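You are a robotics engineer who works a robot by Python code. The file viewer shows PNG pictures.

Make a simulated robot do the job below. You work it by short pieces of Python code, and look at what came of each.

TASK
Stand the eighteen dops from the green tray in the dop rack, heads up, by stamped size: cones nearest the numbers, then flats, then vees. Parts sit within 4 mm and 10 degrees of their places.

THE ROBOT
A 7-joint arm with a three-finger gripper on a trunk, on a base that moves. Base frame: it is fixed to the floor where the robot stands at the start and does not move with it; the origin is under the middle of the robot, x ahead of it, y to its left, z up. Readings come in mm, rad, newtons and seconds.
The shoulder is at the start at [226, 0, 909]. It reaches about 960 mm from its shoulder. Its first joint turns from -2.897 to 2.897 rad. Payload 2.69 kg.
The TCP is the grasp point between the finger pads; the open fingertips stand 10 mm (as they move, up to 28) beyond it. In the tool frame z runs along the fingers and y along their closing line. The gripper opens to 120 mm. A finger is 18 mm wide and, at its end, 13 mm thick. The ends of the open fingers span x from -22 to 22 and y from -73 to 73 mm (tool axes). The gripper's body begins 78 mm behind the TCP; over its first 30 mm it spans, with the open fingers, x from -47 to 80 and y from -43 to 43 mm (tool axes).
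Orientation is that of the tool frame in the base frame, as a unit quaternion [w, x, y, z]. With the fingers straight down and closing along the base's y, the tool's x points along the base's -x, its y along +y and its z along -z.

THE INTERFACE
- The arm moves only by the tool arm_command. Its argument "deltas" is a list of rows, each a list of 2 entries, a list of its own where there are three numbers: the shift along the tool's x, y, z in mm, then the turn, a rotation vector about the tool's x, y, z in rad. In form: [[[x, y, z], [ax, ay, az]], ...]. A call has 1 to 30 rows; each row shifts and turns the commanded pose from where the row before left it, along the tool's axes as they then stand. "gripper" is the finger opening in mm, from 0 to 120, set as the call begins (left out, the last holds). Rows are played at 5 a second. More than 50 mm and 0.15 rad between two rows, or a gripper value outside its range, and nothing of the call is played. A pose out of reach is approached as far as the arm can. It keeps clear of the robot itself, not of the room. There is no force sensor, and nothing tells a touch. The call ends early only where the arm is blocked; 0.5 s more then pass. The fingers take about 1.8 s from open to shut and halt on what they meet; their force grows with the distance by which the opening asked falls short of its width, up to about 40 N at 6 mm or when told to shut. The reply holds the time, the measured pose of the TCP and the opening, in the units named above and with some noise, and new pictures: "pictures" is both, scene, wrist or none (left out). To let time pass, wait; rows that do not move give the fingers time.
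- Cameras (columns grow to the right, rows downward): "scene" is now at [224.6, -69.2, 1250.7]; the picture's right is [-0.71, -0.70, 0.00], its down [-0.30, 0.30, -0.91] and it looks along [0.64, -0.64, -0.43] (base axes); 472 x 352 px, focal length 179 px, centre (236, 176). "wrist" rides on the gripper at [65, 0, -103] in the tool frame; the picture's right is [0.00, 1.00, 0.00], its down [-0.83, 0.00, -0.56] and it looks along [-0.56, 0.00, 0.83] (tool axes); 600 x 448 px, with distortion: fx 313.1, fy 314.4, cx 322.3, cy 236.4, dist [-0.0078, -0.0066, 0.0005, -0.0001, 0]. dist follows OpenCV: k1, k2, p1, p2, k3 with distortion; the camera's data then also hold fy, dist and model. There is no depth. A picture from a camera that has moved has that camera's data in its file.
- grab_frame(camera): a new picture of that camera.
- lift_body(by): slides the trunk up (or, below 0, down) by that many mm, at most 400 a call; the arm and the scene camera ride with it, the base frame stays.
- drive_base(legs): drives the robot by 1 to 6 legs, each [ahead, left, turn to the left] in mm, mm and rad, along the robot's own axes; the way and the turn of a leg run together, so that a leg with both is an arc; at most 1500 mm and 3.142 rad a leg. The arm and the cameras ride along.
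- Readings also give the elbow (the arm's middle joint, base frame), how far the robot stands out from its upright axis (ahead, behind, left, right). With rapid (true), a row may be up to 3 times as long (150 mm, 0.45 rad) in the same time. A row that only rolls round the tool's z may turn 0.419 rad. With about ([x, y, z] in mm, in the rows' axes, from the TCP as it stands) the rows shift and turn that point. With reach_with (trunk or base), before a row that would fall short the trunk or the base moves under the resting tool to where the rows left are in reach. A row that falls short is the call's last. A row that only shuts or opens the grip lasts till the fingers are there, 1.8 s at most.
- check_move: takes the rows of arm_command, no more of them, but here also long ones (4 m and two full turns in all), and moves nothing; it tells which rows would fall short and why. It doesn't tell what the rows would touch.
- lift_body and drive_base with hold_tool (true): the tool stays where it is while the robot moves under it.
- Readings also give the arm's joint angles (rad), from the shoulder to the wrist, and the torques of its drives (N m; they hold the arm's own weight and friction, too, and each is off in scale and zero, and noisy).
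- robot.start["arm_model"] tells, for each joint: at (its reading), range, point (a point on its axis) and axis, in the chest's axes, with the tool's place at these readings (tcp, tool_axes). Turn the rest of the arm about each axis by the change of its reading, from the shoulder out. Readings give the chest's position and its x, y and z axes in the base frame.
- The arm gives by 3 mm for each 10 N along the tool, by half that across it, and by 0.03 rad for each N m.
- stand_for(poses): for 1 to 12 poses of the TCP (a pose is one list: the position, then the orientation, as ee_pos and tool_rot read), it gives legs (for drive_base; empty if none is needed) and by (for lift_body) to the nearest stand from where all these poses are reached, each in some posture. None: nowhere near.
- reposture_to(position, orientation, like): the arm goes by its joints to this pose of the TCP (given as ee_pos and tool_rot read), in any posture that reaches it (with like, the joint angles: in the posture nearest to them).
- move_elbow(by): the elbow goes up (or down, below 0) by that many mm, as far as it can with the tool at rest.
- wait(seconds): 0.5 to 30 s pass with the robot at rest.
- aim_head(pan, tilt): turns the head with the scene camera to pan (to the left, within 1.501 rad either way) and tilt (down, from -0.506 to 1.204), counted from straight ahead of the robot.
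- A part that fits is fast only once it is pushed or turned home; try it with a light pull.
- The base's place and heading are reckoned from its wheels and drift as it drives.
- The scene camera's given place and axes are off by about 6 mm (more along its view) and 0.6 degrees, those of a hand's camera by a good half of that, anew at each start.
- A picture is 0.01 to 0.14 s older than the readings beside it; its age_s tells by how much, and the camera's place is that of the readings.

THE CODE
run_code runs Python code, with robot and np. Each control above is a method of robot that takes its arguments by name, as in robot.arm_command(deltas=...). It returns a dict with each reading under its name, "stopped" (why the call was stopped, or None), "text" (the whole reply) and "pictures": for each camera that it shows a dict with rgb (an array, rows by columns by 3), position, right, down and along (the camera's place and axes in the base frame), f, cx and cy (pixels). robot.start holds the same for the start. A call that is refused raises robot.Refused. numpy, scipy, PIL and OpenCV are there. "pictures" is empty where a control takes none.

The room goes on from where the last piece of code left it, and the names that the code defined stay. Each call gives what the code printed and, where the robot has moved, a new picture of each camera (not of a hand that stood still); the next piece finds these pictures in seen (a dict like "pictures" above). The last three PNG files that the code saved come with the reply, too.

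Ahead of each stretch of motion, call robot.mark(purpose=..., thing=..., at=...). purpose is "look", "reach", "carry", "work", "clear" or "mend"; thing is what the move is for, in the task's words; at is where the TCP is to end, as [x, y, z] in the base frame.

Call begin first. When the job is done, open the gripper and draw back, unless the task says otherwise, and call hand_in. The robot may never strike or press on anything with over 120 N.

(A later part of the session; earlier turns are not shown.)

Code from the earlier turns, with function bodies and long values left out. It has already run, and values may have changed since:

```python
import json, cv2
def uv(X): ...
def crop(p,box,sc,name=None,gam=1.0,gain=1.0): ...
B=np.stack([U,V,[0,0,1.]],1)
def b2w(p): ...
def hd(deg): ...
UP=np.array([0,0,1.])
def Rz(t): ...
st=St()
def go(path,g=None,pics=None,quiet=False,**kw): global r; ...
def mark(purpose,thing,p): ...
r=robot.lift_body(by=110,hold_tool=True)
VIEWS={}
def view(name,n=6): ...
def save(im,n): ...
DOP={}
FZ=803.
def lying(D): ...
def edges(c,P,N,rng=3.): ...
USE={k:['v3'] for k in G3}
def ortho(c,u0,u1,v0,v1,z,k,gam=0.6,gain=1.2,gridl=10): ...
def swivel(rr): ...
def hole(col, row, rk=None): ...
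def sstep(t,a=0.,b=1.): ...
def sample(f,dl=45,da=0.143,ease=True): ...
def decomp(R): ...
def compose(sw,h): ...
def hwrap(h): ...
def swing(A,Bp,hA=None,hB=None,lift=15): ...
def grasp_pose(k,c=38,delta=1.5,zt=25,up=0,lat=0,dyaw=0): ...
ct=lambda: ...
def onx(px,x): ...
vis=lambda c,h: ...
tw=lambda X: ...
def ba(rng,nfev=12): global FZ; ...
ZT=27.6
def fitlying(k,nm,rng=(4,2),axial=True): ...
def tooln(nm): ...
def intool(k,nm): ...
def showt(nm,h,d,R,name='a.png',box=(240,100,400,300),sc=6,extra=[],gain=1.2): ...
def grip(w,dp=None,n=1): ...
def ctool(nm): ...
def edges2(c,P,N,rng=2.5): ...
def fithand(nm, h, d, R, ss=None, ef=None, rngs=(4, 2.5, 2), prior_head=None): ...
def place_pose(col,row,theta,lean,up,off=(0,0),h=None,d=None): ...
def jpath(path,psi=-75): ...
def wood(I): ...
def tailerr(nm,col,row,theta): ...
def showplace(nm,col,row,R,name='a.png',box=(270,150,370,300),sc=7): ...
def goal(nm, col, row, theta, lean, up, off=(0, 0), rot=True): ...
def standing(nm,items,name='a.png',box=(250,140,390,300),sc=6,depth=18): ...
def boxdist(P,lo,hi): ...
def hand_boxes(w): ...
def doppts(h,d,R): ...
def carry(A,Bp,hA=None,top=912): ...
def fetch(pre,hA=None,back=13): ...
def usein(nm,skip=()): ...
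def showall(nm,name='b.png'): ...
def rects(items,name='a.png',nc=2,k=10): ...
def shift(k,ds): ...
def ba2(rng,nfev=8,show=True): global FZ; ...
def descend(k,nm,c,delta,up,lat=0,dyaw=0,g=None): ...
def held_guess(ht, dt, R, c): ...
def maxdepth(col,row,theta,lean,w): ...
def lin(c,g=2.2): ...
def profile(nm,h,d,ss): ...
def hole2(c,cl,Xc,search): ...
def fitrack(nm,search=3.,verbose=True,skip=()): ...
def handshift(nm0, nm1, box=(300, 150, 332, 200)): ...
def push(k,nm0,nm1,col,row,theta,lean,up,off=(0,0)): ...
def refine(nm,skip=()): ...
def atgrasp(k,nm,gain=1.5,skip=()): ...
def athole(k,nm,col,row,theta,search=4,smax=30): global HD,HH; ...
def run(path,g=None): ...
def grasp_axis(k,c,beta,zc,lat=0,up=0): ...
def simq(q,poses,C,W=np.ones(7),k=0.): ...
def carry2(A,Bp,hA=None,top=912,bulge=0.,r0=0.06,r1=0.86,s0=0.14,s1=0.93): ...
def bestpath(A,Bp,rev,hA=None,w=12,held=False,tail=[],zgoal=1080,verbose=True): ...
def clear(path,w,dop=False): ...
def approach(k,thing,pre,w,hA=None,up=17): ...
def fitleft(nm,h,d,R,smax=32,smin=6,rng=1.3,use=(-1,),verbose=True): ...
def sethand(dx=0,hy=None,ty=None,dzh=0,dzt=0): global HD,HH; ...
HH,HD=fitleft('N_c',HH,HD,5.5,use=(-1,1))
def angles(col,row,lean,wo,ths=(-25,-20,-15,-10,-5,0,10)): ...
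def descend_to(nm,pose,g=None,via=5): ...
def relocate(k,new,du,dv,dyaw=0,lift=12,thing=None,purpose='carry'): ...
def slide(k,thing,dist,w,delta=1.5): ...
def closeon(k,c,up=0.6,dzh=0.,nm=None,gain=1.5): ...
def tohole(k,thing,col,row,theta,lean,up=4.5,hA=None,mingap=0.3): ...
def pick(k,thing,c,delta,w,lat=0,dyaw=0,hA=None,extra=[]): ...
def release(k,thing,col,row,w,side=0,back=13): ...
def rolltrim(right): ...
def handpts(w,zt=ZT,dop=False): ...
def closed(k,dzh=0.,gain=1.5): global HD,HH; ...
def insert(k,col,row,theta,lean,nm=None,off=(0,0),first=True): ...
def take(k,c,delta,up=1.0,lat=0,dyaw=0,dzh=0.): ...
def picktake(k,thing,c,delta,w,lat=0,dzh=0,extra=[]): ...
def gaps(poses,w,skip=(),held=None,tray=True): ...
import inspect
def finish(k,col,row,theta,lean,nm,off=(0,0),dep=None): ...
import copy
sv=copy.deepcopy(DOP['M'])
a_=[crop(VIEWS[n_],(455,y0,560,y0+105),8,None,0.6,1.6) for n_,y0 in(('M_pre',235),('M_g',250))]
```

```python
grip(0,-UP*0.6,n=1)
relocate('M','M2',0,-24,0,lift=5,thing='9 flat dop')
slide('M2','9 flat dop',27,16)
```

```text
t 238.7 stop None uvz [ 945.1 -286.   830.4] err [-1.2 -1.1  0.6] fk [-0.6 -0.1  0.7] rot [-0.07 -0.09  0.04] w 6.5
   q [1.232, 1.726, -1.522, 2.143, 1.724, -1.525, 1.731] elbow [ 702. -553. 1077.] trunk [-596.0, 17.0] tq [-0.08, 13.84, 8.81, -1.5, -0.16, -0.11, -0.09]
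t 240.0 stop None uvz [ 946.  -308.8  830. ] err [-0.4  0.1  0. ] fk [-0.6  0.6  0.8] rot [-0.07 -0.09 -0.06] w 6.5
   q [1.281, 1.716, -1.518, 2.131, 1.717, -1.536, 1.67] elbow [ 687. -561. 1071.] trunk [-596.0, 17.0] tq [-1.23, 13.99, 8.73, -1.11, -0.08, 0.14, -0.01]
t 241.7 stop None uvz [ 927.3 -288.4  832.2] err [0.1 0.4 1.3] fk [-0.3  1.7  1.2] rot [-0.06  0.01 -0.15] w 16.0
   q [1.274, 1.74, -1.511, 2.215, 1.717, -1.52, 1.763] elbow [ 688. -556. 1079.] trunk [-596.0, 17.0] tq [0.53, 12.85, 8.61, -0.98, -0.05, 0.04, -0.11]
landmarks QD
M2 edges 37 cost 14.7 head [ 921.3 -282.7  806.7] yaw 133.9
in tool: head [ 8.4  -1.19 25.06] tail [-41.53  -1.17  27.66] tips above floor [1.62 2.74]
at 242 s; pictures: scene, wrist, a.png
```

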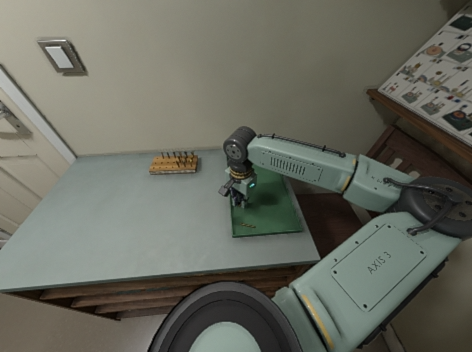

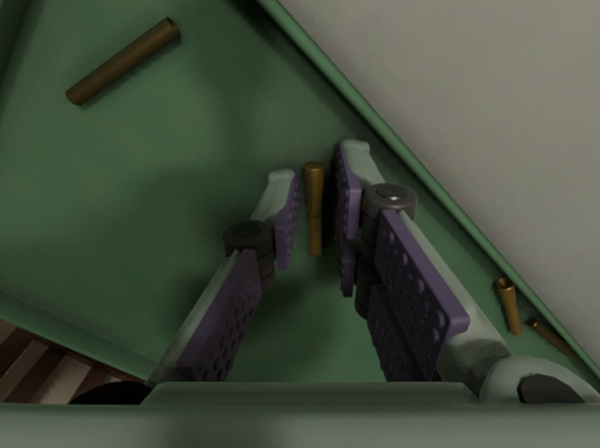

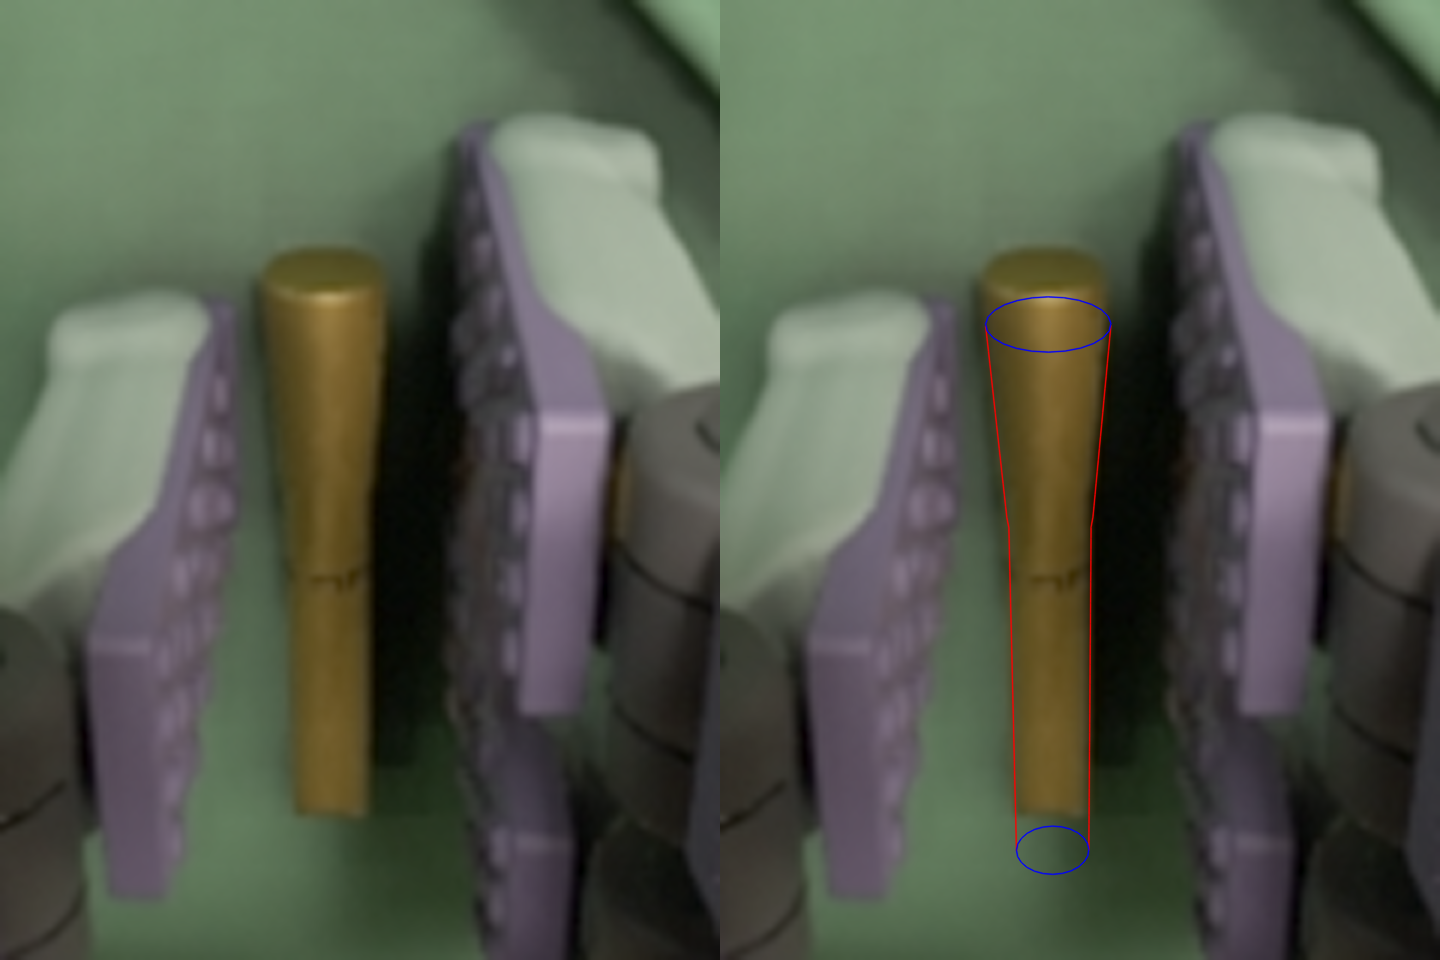

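```python
h,d=lying(DOP['M2']);DOP['M2']['h']=h+d*4.15;USE['M2']=[];fitlying('M2','M2_g',(2,),axial=False);ht,dt=intool('M2','M2_g');showt('M2_g',ht,dt,4.5,box=(260,120,380,280),gain=1.5,sc=4)
import shutil;shutil.copy('a.png','b.png');closeon('M2',37,up=1.2)
```

```text
M2 edges 36 cost 20.4 head [ 918.3 -279.8  806.7] yaw 134.1
in tool: head [12.53 -1.37 24.96] tail [-37.4   -1.15  27.55] tips above floor [1.62 2.74]
t 242.4 stop None uvz [ 925.9 -289.6  831.5] err [-0.2  0.2  1.1] fk [0.6 1.1 1. ] rot [-0.31  0.04  0.11] w 8.2
   q [1.279, 1.737, -1.511, 2.215, 1.716, -1.52, 1.758] elbow [ 684. -557. 1080.] trunk [-596.0, 17.0] tq [-0.72, 14.53, 9.34, -1.38, 0.07, -0.02, -0.03]
landmarks QD
in tool: head [13.04  0.34 24.41] tail [-36.89   0.65  26.95] tips above floor [1.09 2.16]
hand guess [13.04 -0.4  24.26] [-36.86   1.11  26.8 ]
at 242 s; pictures: scene, wrist, b.png, a.png
```

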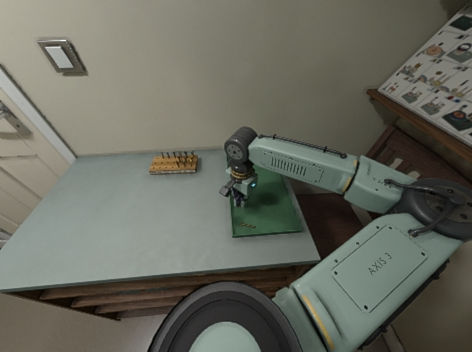

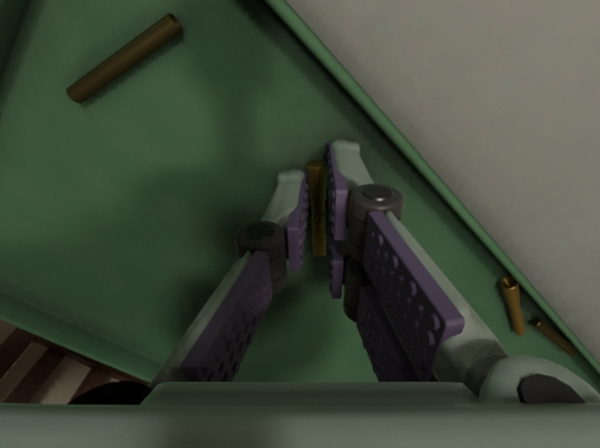

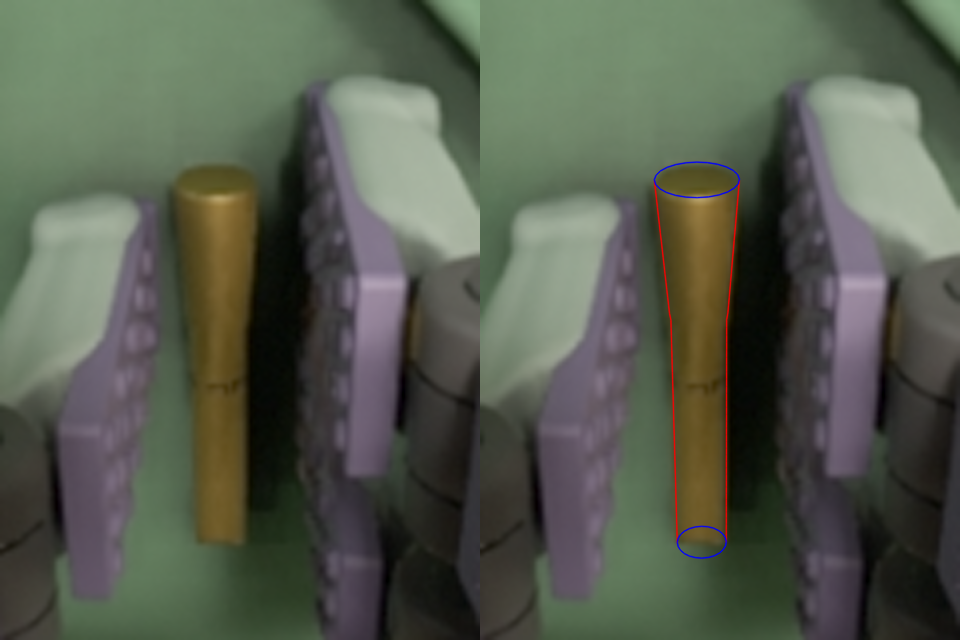

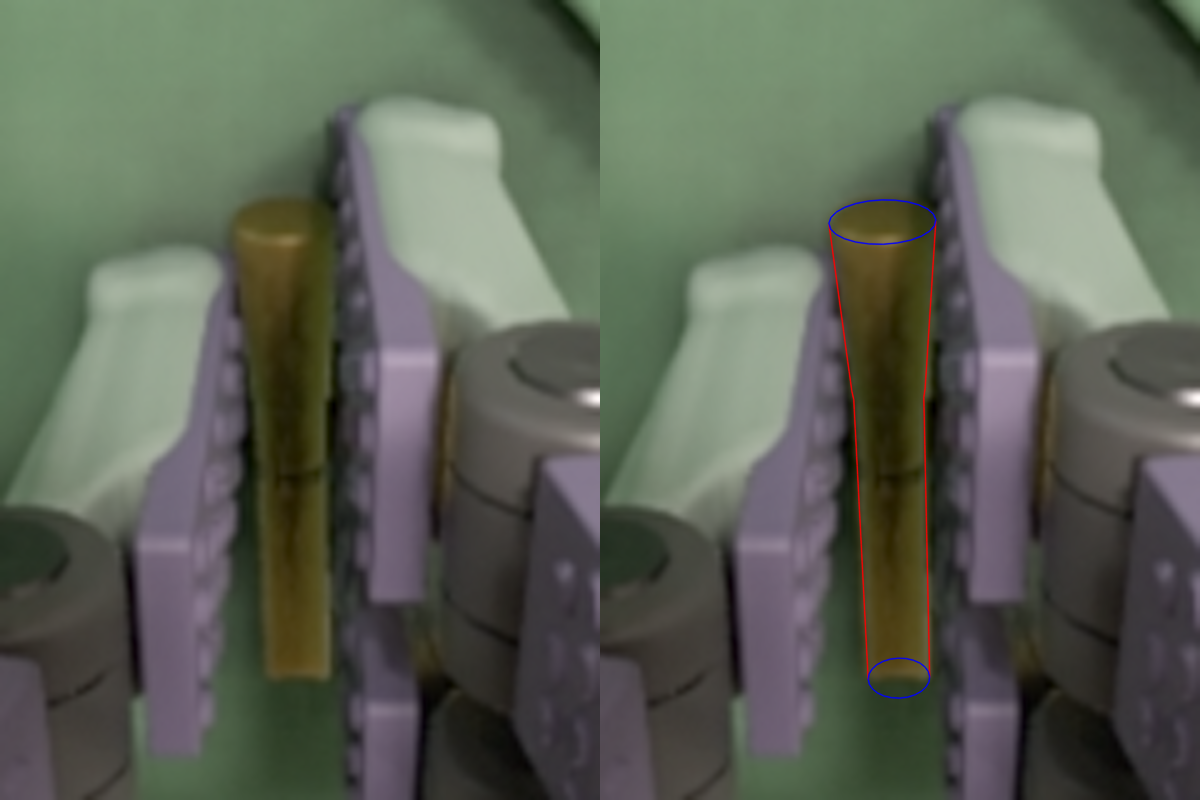

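```python
exec(inspect.getsource(carry2).replace('t2=0.66+0.1*big','t2=0.73+0.07*big').replace('sstep(t,0.08,0.86)','sstep(t,0.08,0.84)'))
angles(3,1,2,12.5,(-15,-10,-5,0))
def dry(col,row,theta,lean,up=4.5,hA=None):
    w=r['width'];tg=place_pose(col,row,theta,lean,up+11);fin=place_pose(col,row,theta,lean,-10)
    path=bestpath((st.p,st.R),tg,False,hA,tail=[fin]);print(gaps([(st.p,st.R)]+path[1:],w,held=True,tray=False))
dry(3,1,-10,2)
```

```text
-15 {'hole9': 2.8, 'hole2': 9.7} {'hole9': 0.7, 'hole2': 7.6} q6 -1.85
-10 {'hole9': 3.0, 'hole2': 7.5} {'hole9': 0.9, 'hole2': 5.6} q6 -1.77
-5 {'hole9': 3.3, 'hole2': 5.2} {'hole9': 1.1, 'hole2': 3.4} q6 -1.69
0 {'hole9': 3.3, 'hole2': 2.4} {'hole9': 1.2, 'hole2': 1.0} q6 -1.60
path: bulge 0.2 (0.06, 0.7, 0.25, 0.93) rows 34 elbow z 1070..1151 end 1087 joint margin 0.19 [ 0.21  1.82 -2.17  1.96  0.27 -1.74 -0.87]
{'hole9': 3.9, 'hole2': 8.2}
at 242 s; pictures: none, as the robot has not moved
```

```python
tohole('M2','9 flat dop',3,1,-8,2)
```

```text
path: bulge 0.2 (0.06, 0.7, 0.25, 0.93) rows 34 elbow z 1066..1145 end 1082 joint margin 0.21 [ 0.25  1.8  -2.15  1.98  0.21 -1.72 -0.89]
lowest z: mid 847 end [837. 830. 826. 811.]  max u 1163
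max depth 14.2 {'hole9': 3.1, 'hole2': 6.5}
t 250.2 stop None uvz [1132.7  -22.2  868.3] err [ 0.  -0.6 -0.1] fk [ 0.4 -0.3  0.2] rot [-0.15  0.24 -0.08] w 8.2
   q [0.283, 1.787, -2.089, 1.997, 0.195, -1.731, -0.956] elbow [ 898. -295. 1077.] trunk [-596.0, 17.0] tq [0.0, 18.93, 9.16, -1.13, -1.42, -0.86, -0.13]
rack [1156.3   -23.93  825.26] yaw -1.87 holes [3, 6, 10, 12, 13, 20] rms 0.05 sd [0.1  0.06 0.12]
side fit: inliers 18/24 head [13.04  2.31 24.26] tail [-36.87   0.31  26.8 ]
tail - hole: fwd 0.23 right 0.65 up 4.28   lean fwd 1.8 right 3.9
at 250 s; pictures: scene, wrist, a.png
```

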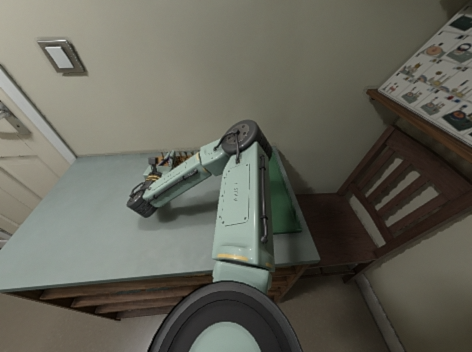

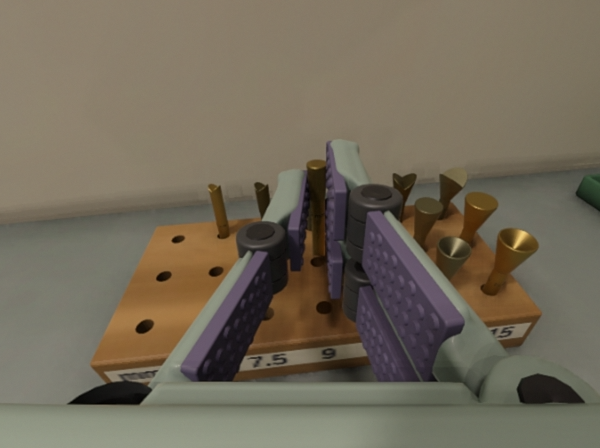

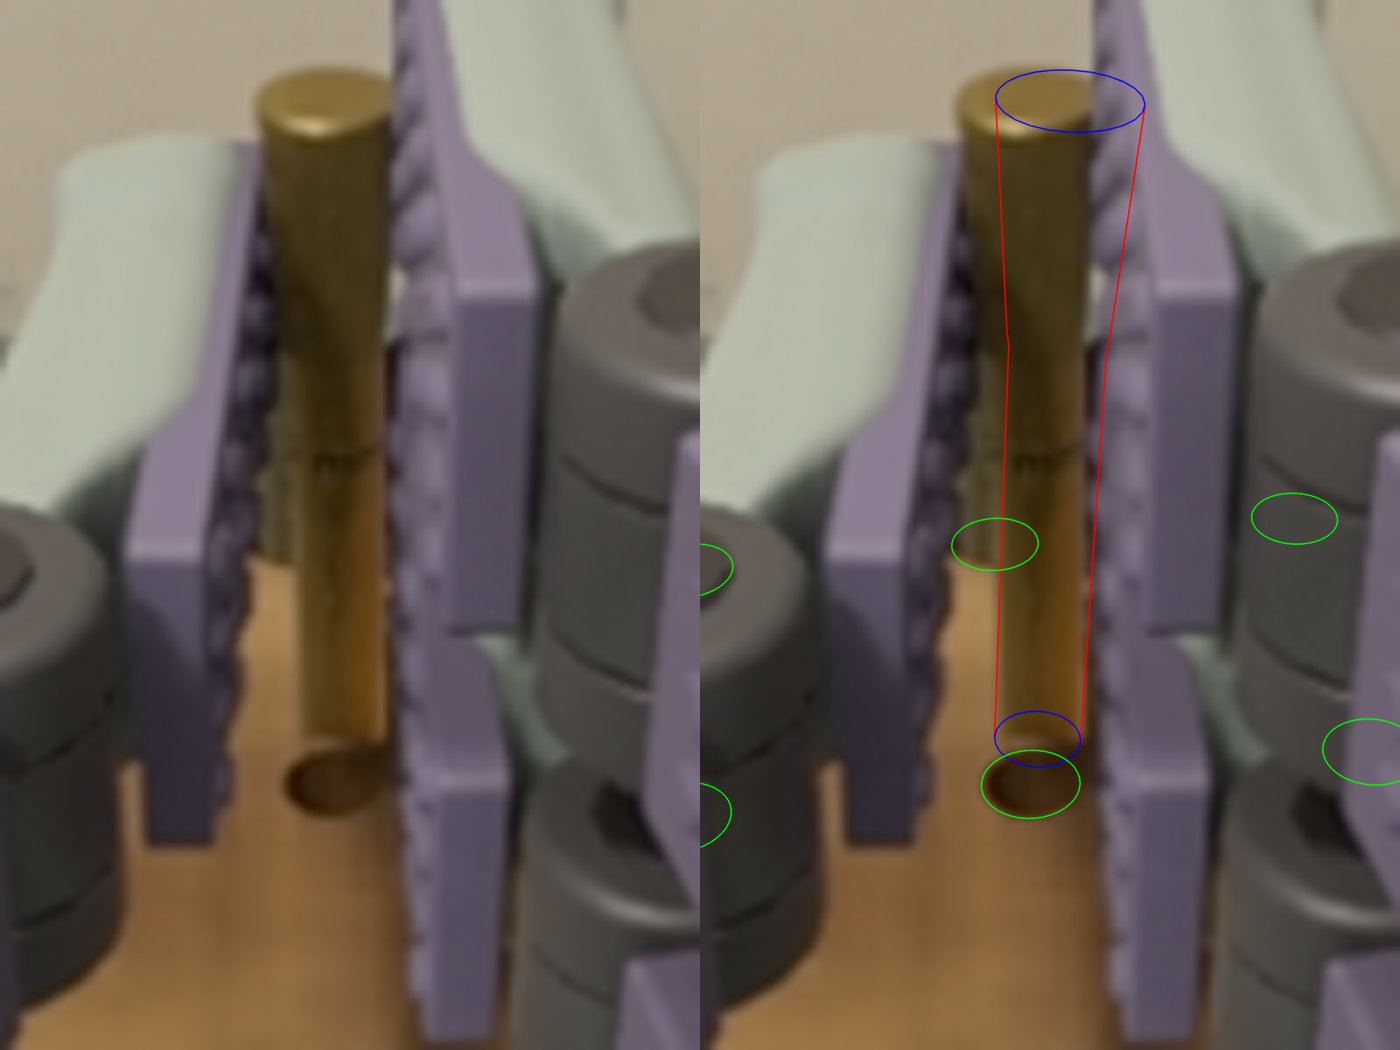

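```python
sethand(0,-0.3,0.9)
if insert('M2',3,1,-8,2,off=(-0.6,0)): release('M2','9 flat dop',3,1,12.5,side=-0.7)
```

```text
tail - hole: fwd 0.26 right 0.10 up 0.78   lean fwd 1.9 right 0.3
tail - hole: fwd 0.17 right 0.19 up 0.87   lean fwd 1.9 right 0.3
tail - hole: fwd -0.88 right -0.16 up 0.69   lean fwd 2.1 right 0.8
tail - hole: fwd -0.64 right -0.63 up -0.37   lean fwd 1.3 right 0.9
CHECK (0.0, 0.0, 1.0)
t 252.0 stop None uvz [1131.5  -20.4  864.4] err [0.1 0.2 4.4] fk [0.5 1.  4.8] rot [-0.18  0.72  0.2 ] w 8.2
   q [0.269, 1.784, -2.107, 1.988, 0.188, -1.738, -0.93] elbow [ 897. -294. 1078.] trunk [-596.0, 17.0] tq [-0.04, 14.83, 7.38, 0.06, 0.05, 0.18, -0.12]
at 252 s; pictures: scene, wrist, a.png
```

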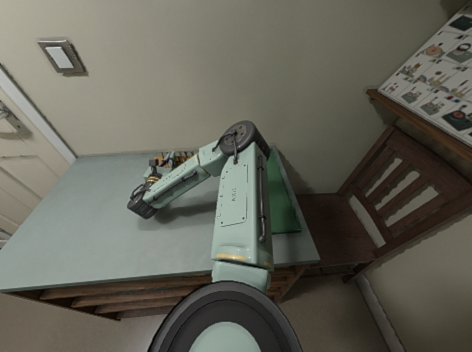

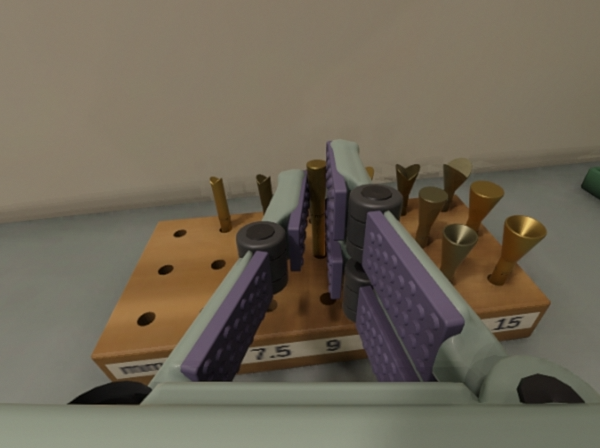

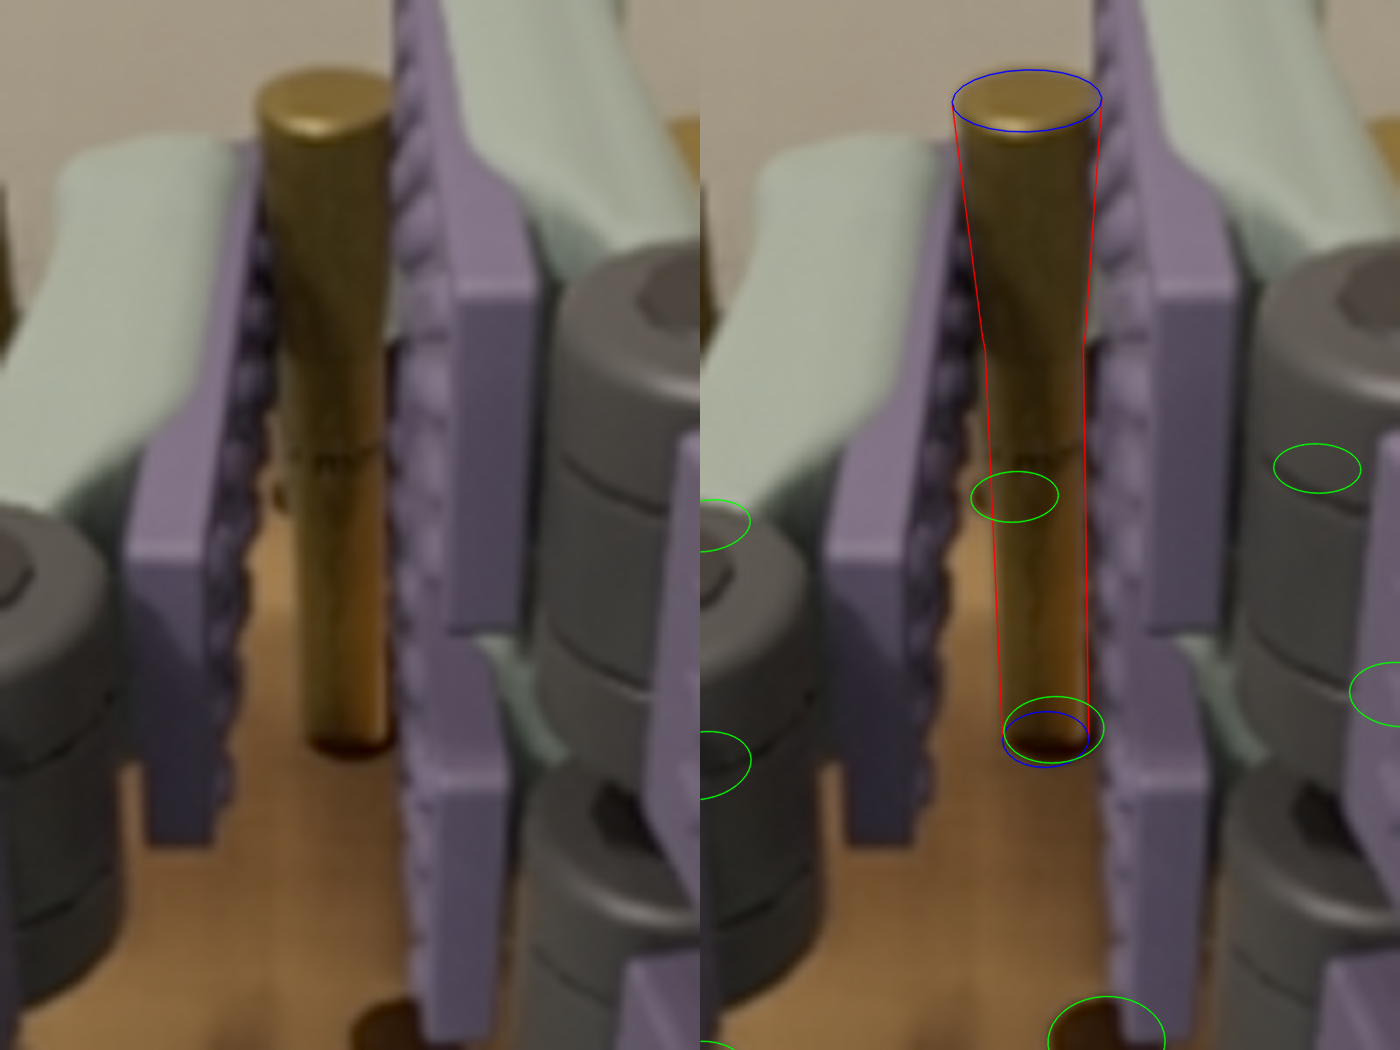

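```python
def retry(k,thing,nm0,col,row,theta,dfwd,dright,nm):
    cp,cR=VIEWS[nm0]['cmd'];t=HH-50*HD;mark('mend',thing,cp-UP*10)
    go([(cp+hd(theta)*dfwd+UP*0.3,cR@Rz(dright/t[0]))],quiet=True);view(nm,6);fitrack(nm,1.5,False);e=tailerr(nm,col,row,theta);showplace(nm,col,row,DOP[k]['R']);mark('carry',thing,cp-UP*10);return e
e=retry('M2','9 flat dop','M2_t1',3,1,-8,0,0.6,'M2_r')
if abs(e@hd(-98))<0.45 and -1.3<e@hd(-8)<0 and insert('M2',3,1,-8,2,nm='M2_r',off=(-0.7,0.15),first=False): release('M2','9 flat dop',3,1,12.5,side=-0.7)
```

```text
tail - hole: fwd -1.13 right -0.00 up 1.42   lean fwd 1.9 right -0.1
tail - hole: fwd -0.72 right -0.18 up -3.87   lean fwd 1.8 right 0.0
tail - hole: fwd 0.42 right 0.72 up -10.12   lean fwd 1.8 right -0.0
slip (-0.2, 0.0, 0.93) rack [1155.3  -23.7  825.4] -1.75
t 253.9 stop None uvz [1131.6  -21.2  855.2] err [ 0.1 -0.4  1.8] fk [ 1.4 -0.2 -0.1] rot [-0.06  0.23  0.15] w 8.2
   q [0.265, 1.773, -2.121, 1.981, 0.187, -1.733, -0.937] elbow [ 900. -288. 1072.] trunk [-596.0, 17.0] tq [0.38, 18.19, 8.88, -1.03, -1.45, -0.78, -0.05]
t 255.4 stop None uvz [1111.8  -17.4  878.7] err [ 2.  -0.3  1.3] fk [ 1.6  0.1 -0. ] rot [-0.06  0.07  0.11] w 11.8
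   q [0.278, 1.806, -2.068, 2.058, 0.225, -1.787, -0.962] elbow [ 895. -291. 1086.] trunk [-596.0, 17.0] tq [-1.14, 17.0, 8.83, -1.22, -1.44, -0.93, -0.08]
rack [1156.63  -23.54  825.31] yaw -1.78 holes [3, 4, 6, 13, 20] rms 0.04 sd [0.16 0.08 0.16]
at 255 s; pictures: scene, wrist, b.png, a.png
```

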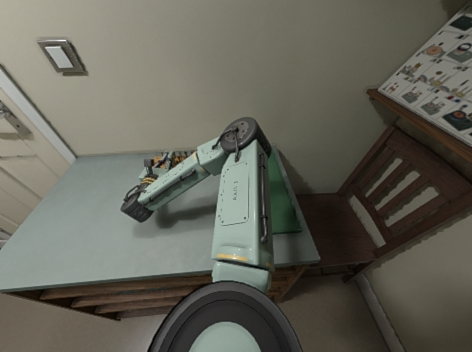

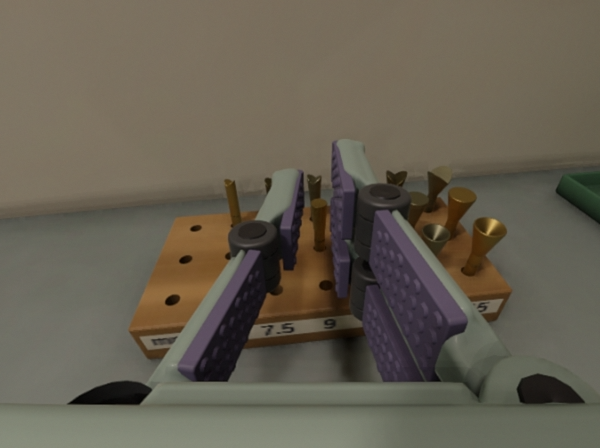

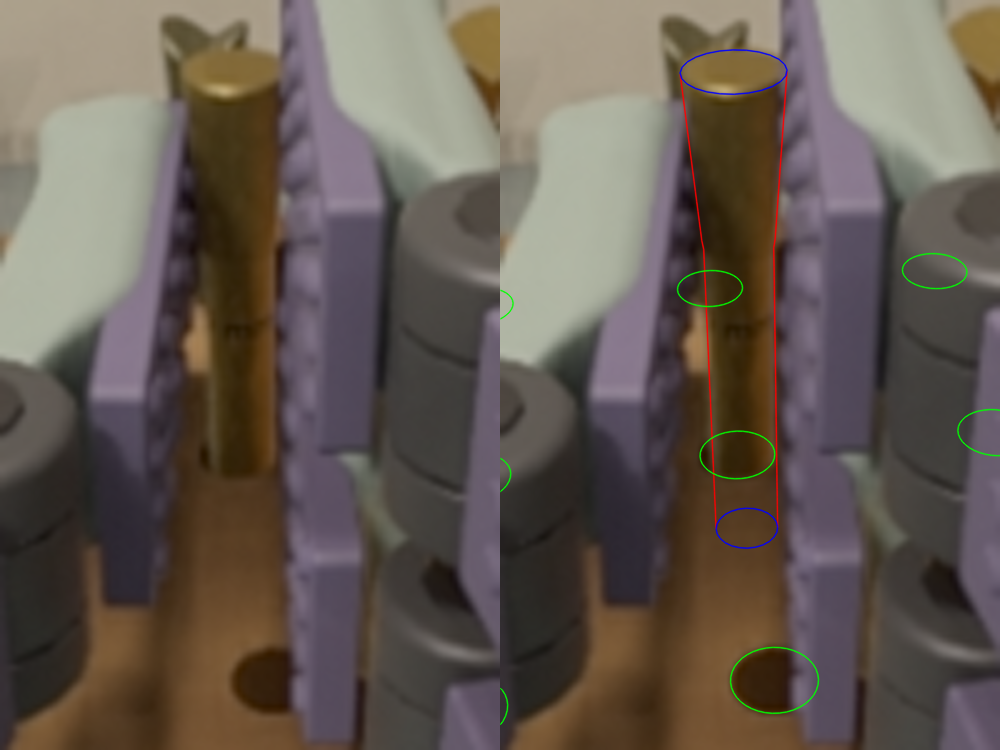

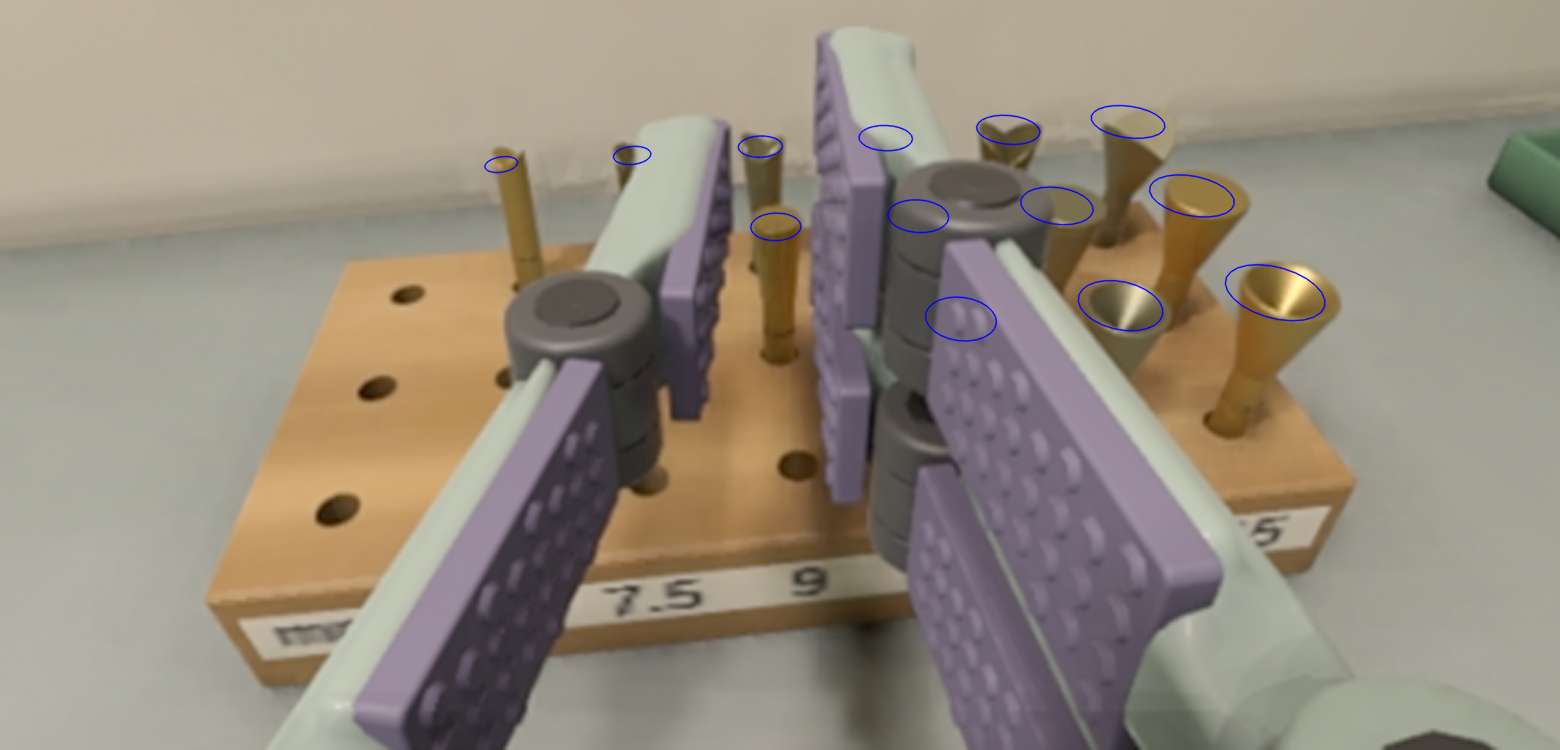

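```python
for c_ in(36,38):
  for beta in(-1,0,1.5,3):
    print(c_,beta,[ (zc,gaps([grasp_axis('H',c_,beta,zc)],13,skip=['H']),gaps([grasp_axis('H',c_,beta,zc)],7,skip=['H']).get('I')) for zc in(25,25.7,26.3)])
svH=(HH.copy(),HD.copy())
for beta in(-1,0,1.5,3):
    b=np.radians(beta);HD=np.array([np.cos(b),0,-np.sin(b)]);HH=np.array([0,0,25.7])+12*HD
    for ln in(2,3):
        P=place_pose(4,1,-5,ln,-10);X=(handpts(7)@P[1].T+P[0])@B;print(beta,ln,'lowest',X[:,2].min().round(1))
HH,HD=svH
```

```text
36 -1 [(25, {'I': -0.4}, -0.3), (25.7, {'I': 0.2}, 0.4), (26.3, {'I': 0.6}, 1.0)]
36 0 [(25, {'I': -0.4}, -0.4), (25.7, {'I': 0.2}, 0.3), (26.3, {'I': 0.7}, 0.9)]
36 1.5 [(25, {'I': -0.5}, -0.5), (25.7, {'I': 0.2}, 0.2), (26.3, {'I': 0.8}, 0.8)]
36 3 [(25, {'I': -0.6}, -0.6), (25.7, {'I': 0.1}, 0.1), (26.3, {'I': 0.7}, 0.7)]
38 -1 [(25, {'I': -1.2}, -0.0), (25.7, {'I': -0.5}, 0.5), (26.3, {'I': 0.1}, 1.0)]
38 0 [(25, {'I': -1.1}, -0.0), (25.7, {'I': -0.5}, 0.5), (26.3, {'I': 0.1}, 1.0)]
38 1.5 [(25, {'I': -1.0}, -0.2), (25.7, {'I': -0.3}, 0.5), (26.3, {'I': 0.2}, 1.1)]
38 3 [(25, {'I': -0.9}, -0.3), (25.7, {'I': -0.2}, 0.4), (26.3, {'I': 0.3}, 1.0)]
-1 2 lowest 803.8
-1 3 lowest 808.4
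0 2 lowest 808.4
0 3 lowest 812.8
1.5 2 lowest 813.9
1.5 3 lowest 816.1
3 2 lowest 817.2
3 3 lowest 819.4
at 255 s; pictures: none, as the robot has not moved
```

```python
def grasp_roll(k,c,beta,zc,roll,lat=0,up=0):
    h,d=lying(DOP[k]);p,R=grasp_axis(k,c,beta,zc,lat,0);g=h-d*(50-c);Q=cv2.Rodrigues(d*np.radians(roll))[0]
    R2=Q@R;return g+Q@(p-g)-R2[:,2]*up,R2
for ro in(-10,10):
    P=grasp_roll('H',36.5,2,25.8,ro);X=(handpts(13)[:16]@P[1].T+P[0])@B;print(ro,P[1][2].round(2),gaps([P],13,skip=['H']),gaps([P],7,skip=['H']),'tips above floor',(X[:,2].min()-FZ).round(1))
RO=10 if grasp_roll('H',36.5,2,25.8,10)[1][2,1]>0 else -10
nm=approach('H','7.5 flat dop',grasp_roll('H',36.5,2,25.8,RO,up=17),13);old=lying(DOP['H'])[0];refine(nm);showall(nm,'b.png');rects([('H',nm),('I',nm)],'c.png');print(uv(lying(DOP['H'])[0]-old).round(2),nm in USE['H'])
```

```text
-10 [ 0.1   0.17 -0.98] {'I': 2.1} {'I': 1.8} tips above floor 2.3
10 [ 0.1  -0.17 -0.98] {'I': -1.8} {'I': -1.8} tips above floor 1.0
path: bulge 0.2 (0.06, 0.86, 0.14, 0.93) rows 21 elbow z 1036..1102 end 1036 joint margin 0.10 [ 0.98  1.61 -1.44  1.62  1.74 -1.86 -0.4 ]
lowest z: mid 871 end [865. 854. 839. 821.]  max u 1140
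{'hole2': 4.4}
t 259.9 stop None uvz [1034.2 -319.   852.9] err [-2.1 -0.2  0.5] fk [-1.   0.8 -0.4] rot [-0.03 -0.19 -0.23] w 11.8
   q [0.99, 1.778, -1.606, 1.62, 1.894, -1.691, -0.442] elbow [ 772. -505. 1092.] trunk [-596.0, 17.0] tq [0.11, 19.34, 10.6, -1.57, 0.19, -0.15, -0.15]
landmarks HCD
FZ 802.22 he [-3.8   1.28  0.97] [-0.01  0.48 -0.23]
view fix [ 0.18 -0.02 -0.07]
[[-0.   -0.01 -0.03]] True
at 260 s; pictures: scene, wrist, b.png, c.png
```

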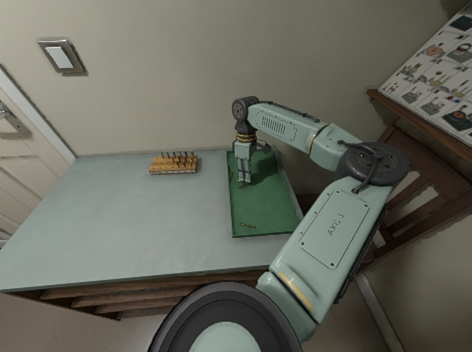

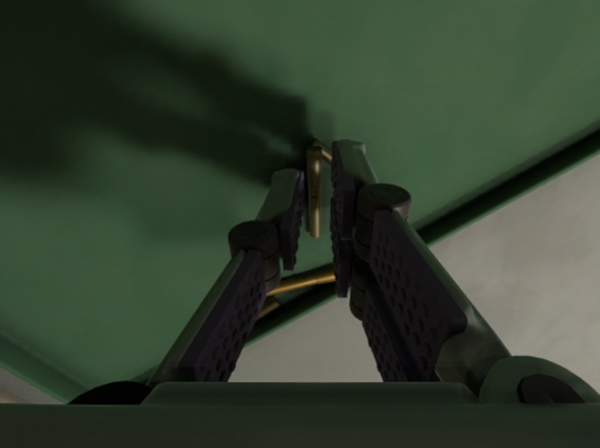

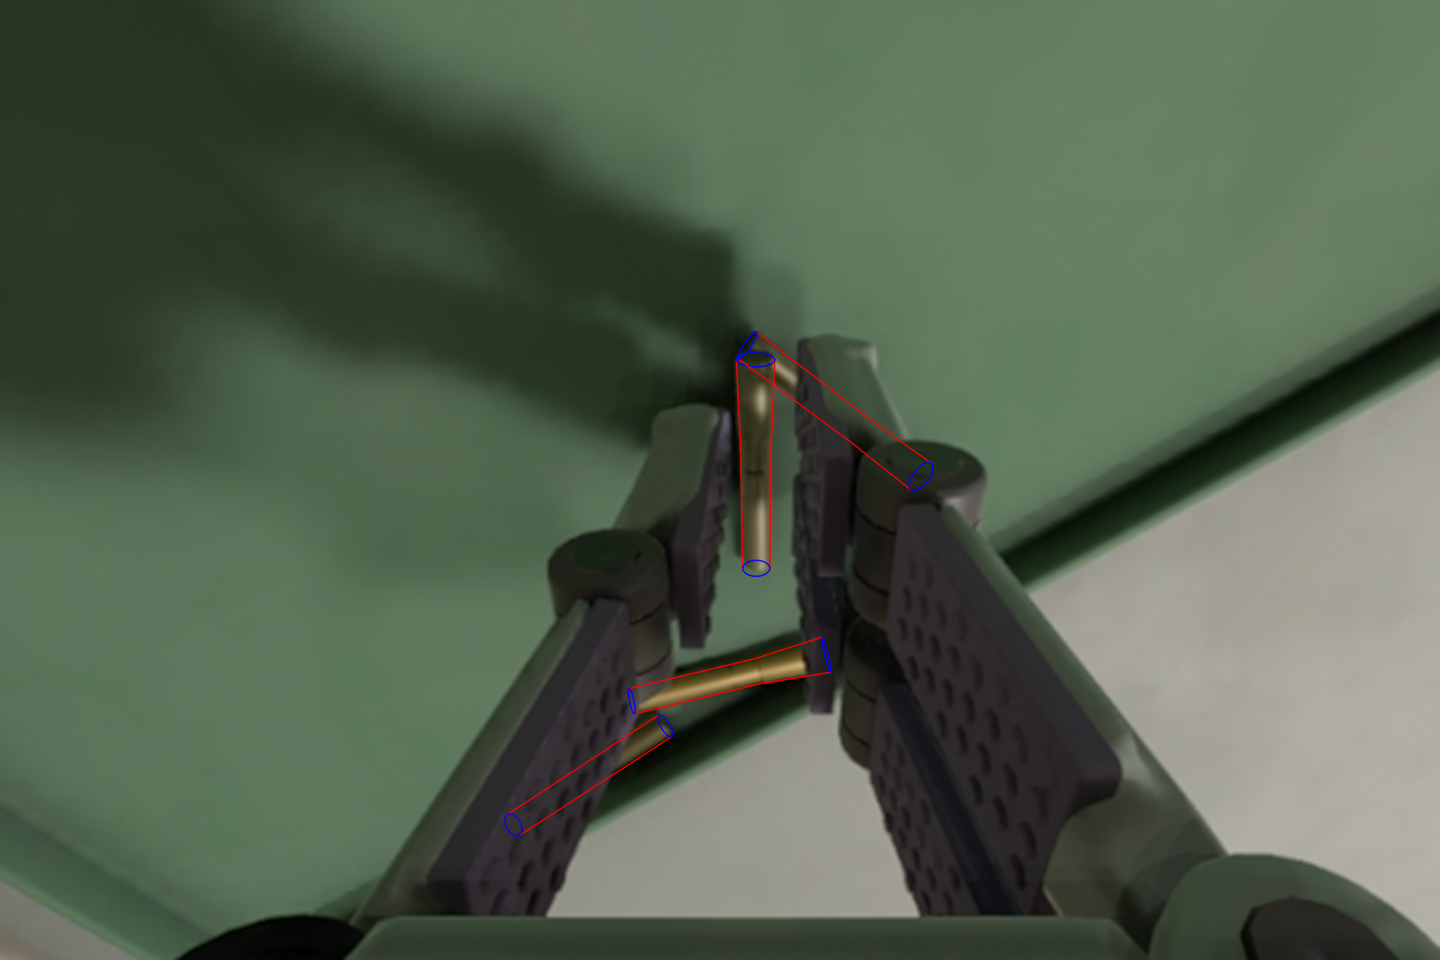

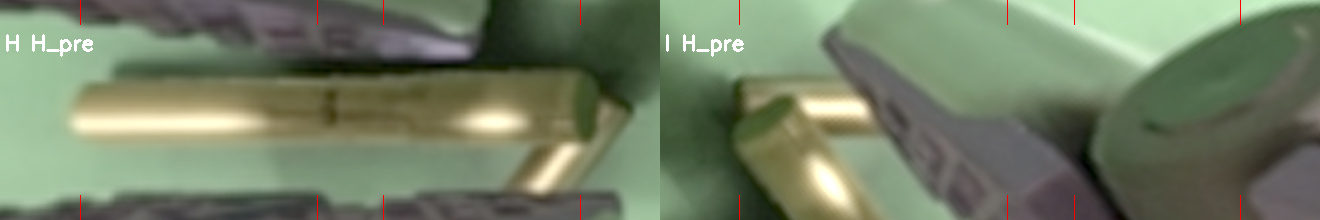

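```python
descend_to('H_pre',grasp_roll('H',36.5,2,25.6,RO),g=15);ht,dt=atgrasp('H','H_g');print(gaps([tooln('H_g')],15,skip=['H']))
```

```text
t 260.9 stop None uvz [1034.2 -320.   835.3] err [ 0.6 -1.3  0.3] fk [ 1.  -2.1 -0.2] rot [-0.07 -0.09 -0.23] w 15.1
   q [0.995, 1.751, -1.623, 1.628, 1.866, -1.674, -0.442] elbow [ 774. -508. 1082.] trunk [-596.0, 17.0] tq [0.62, 18.89, 10.26, -1.24, 0.11, -0.15, -0.02]
landmarks HCD
in tool: head [12.93  2.2  24.72] tail [-37.03   2.02  26.52] tips above floor [7.74 3.47]
{'I': 1.4}
at 261 s; pictures: scene, wrist, a.png
```

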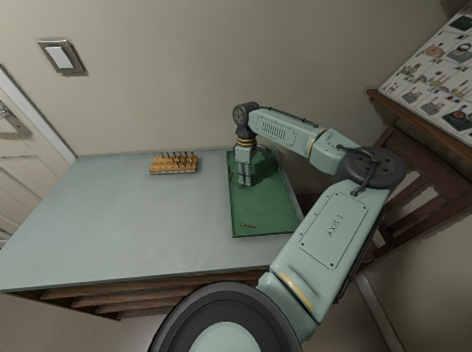

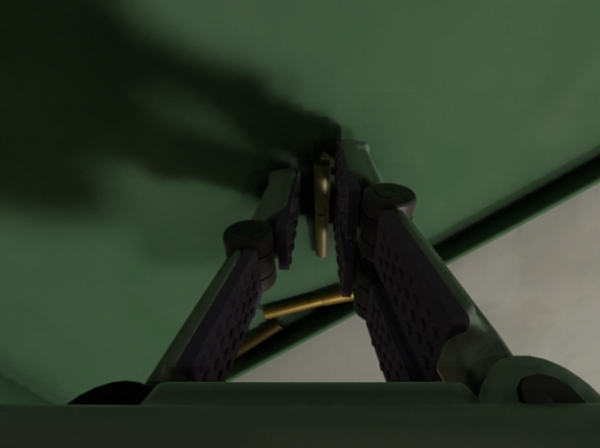

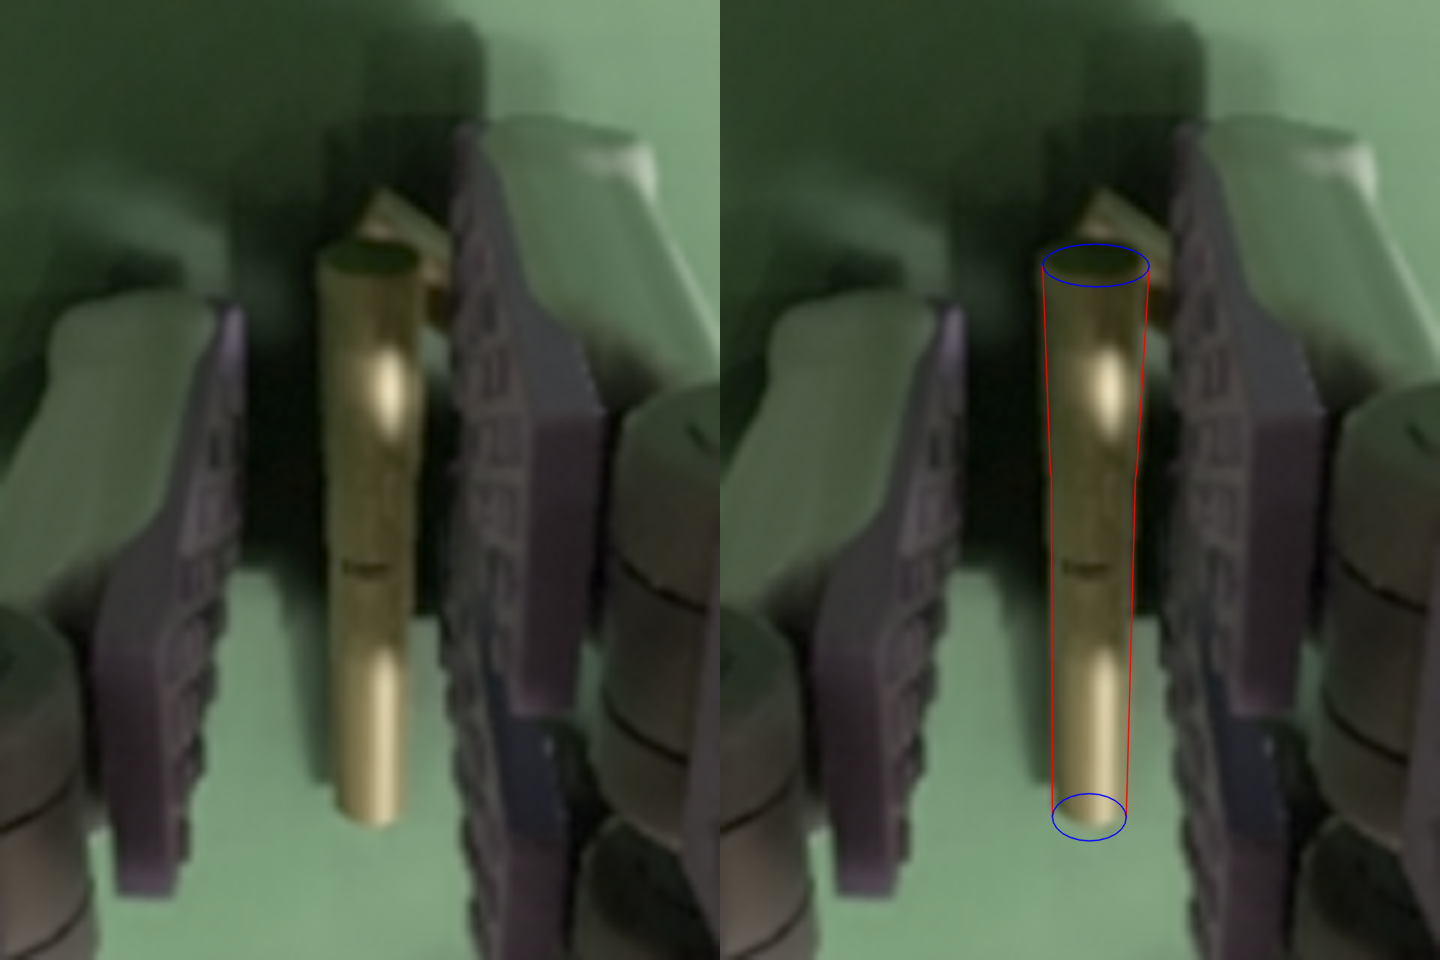

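```python
go([(st.p+st.R[:,1]*2.0,st.R)],quiet=True);grip(0,n=1);closed('H')
```

```text
t 262.7 stop None uvz [1033.4 -318.3  836.5] err [ 1.5 -0.6  1.1] fk [ 1.3 -1.5  0.5] rot [-0.03 -0.19 -0.23] w 7.1
   q [0.997, 1.752, -1.62, 1.635, 1.868, -1.674, -0.435] elbow [ 769. -504. 1082.] trunk [-596.0, 17.0] tq [0.17, 19.11, 10.33, -1.49, 0.26, -0.31, -0.07]
landmarks D
in tool: head [13.81  0.12 25.74] tail [-36.15  -0.03  27.62] tips above floor [9.   4.79]
hand guess [13.81 -0.2  25.59] [-36.14   0.44  27.47]
at 263 s; pictures: scene, wrist, a.png
```

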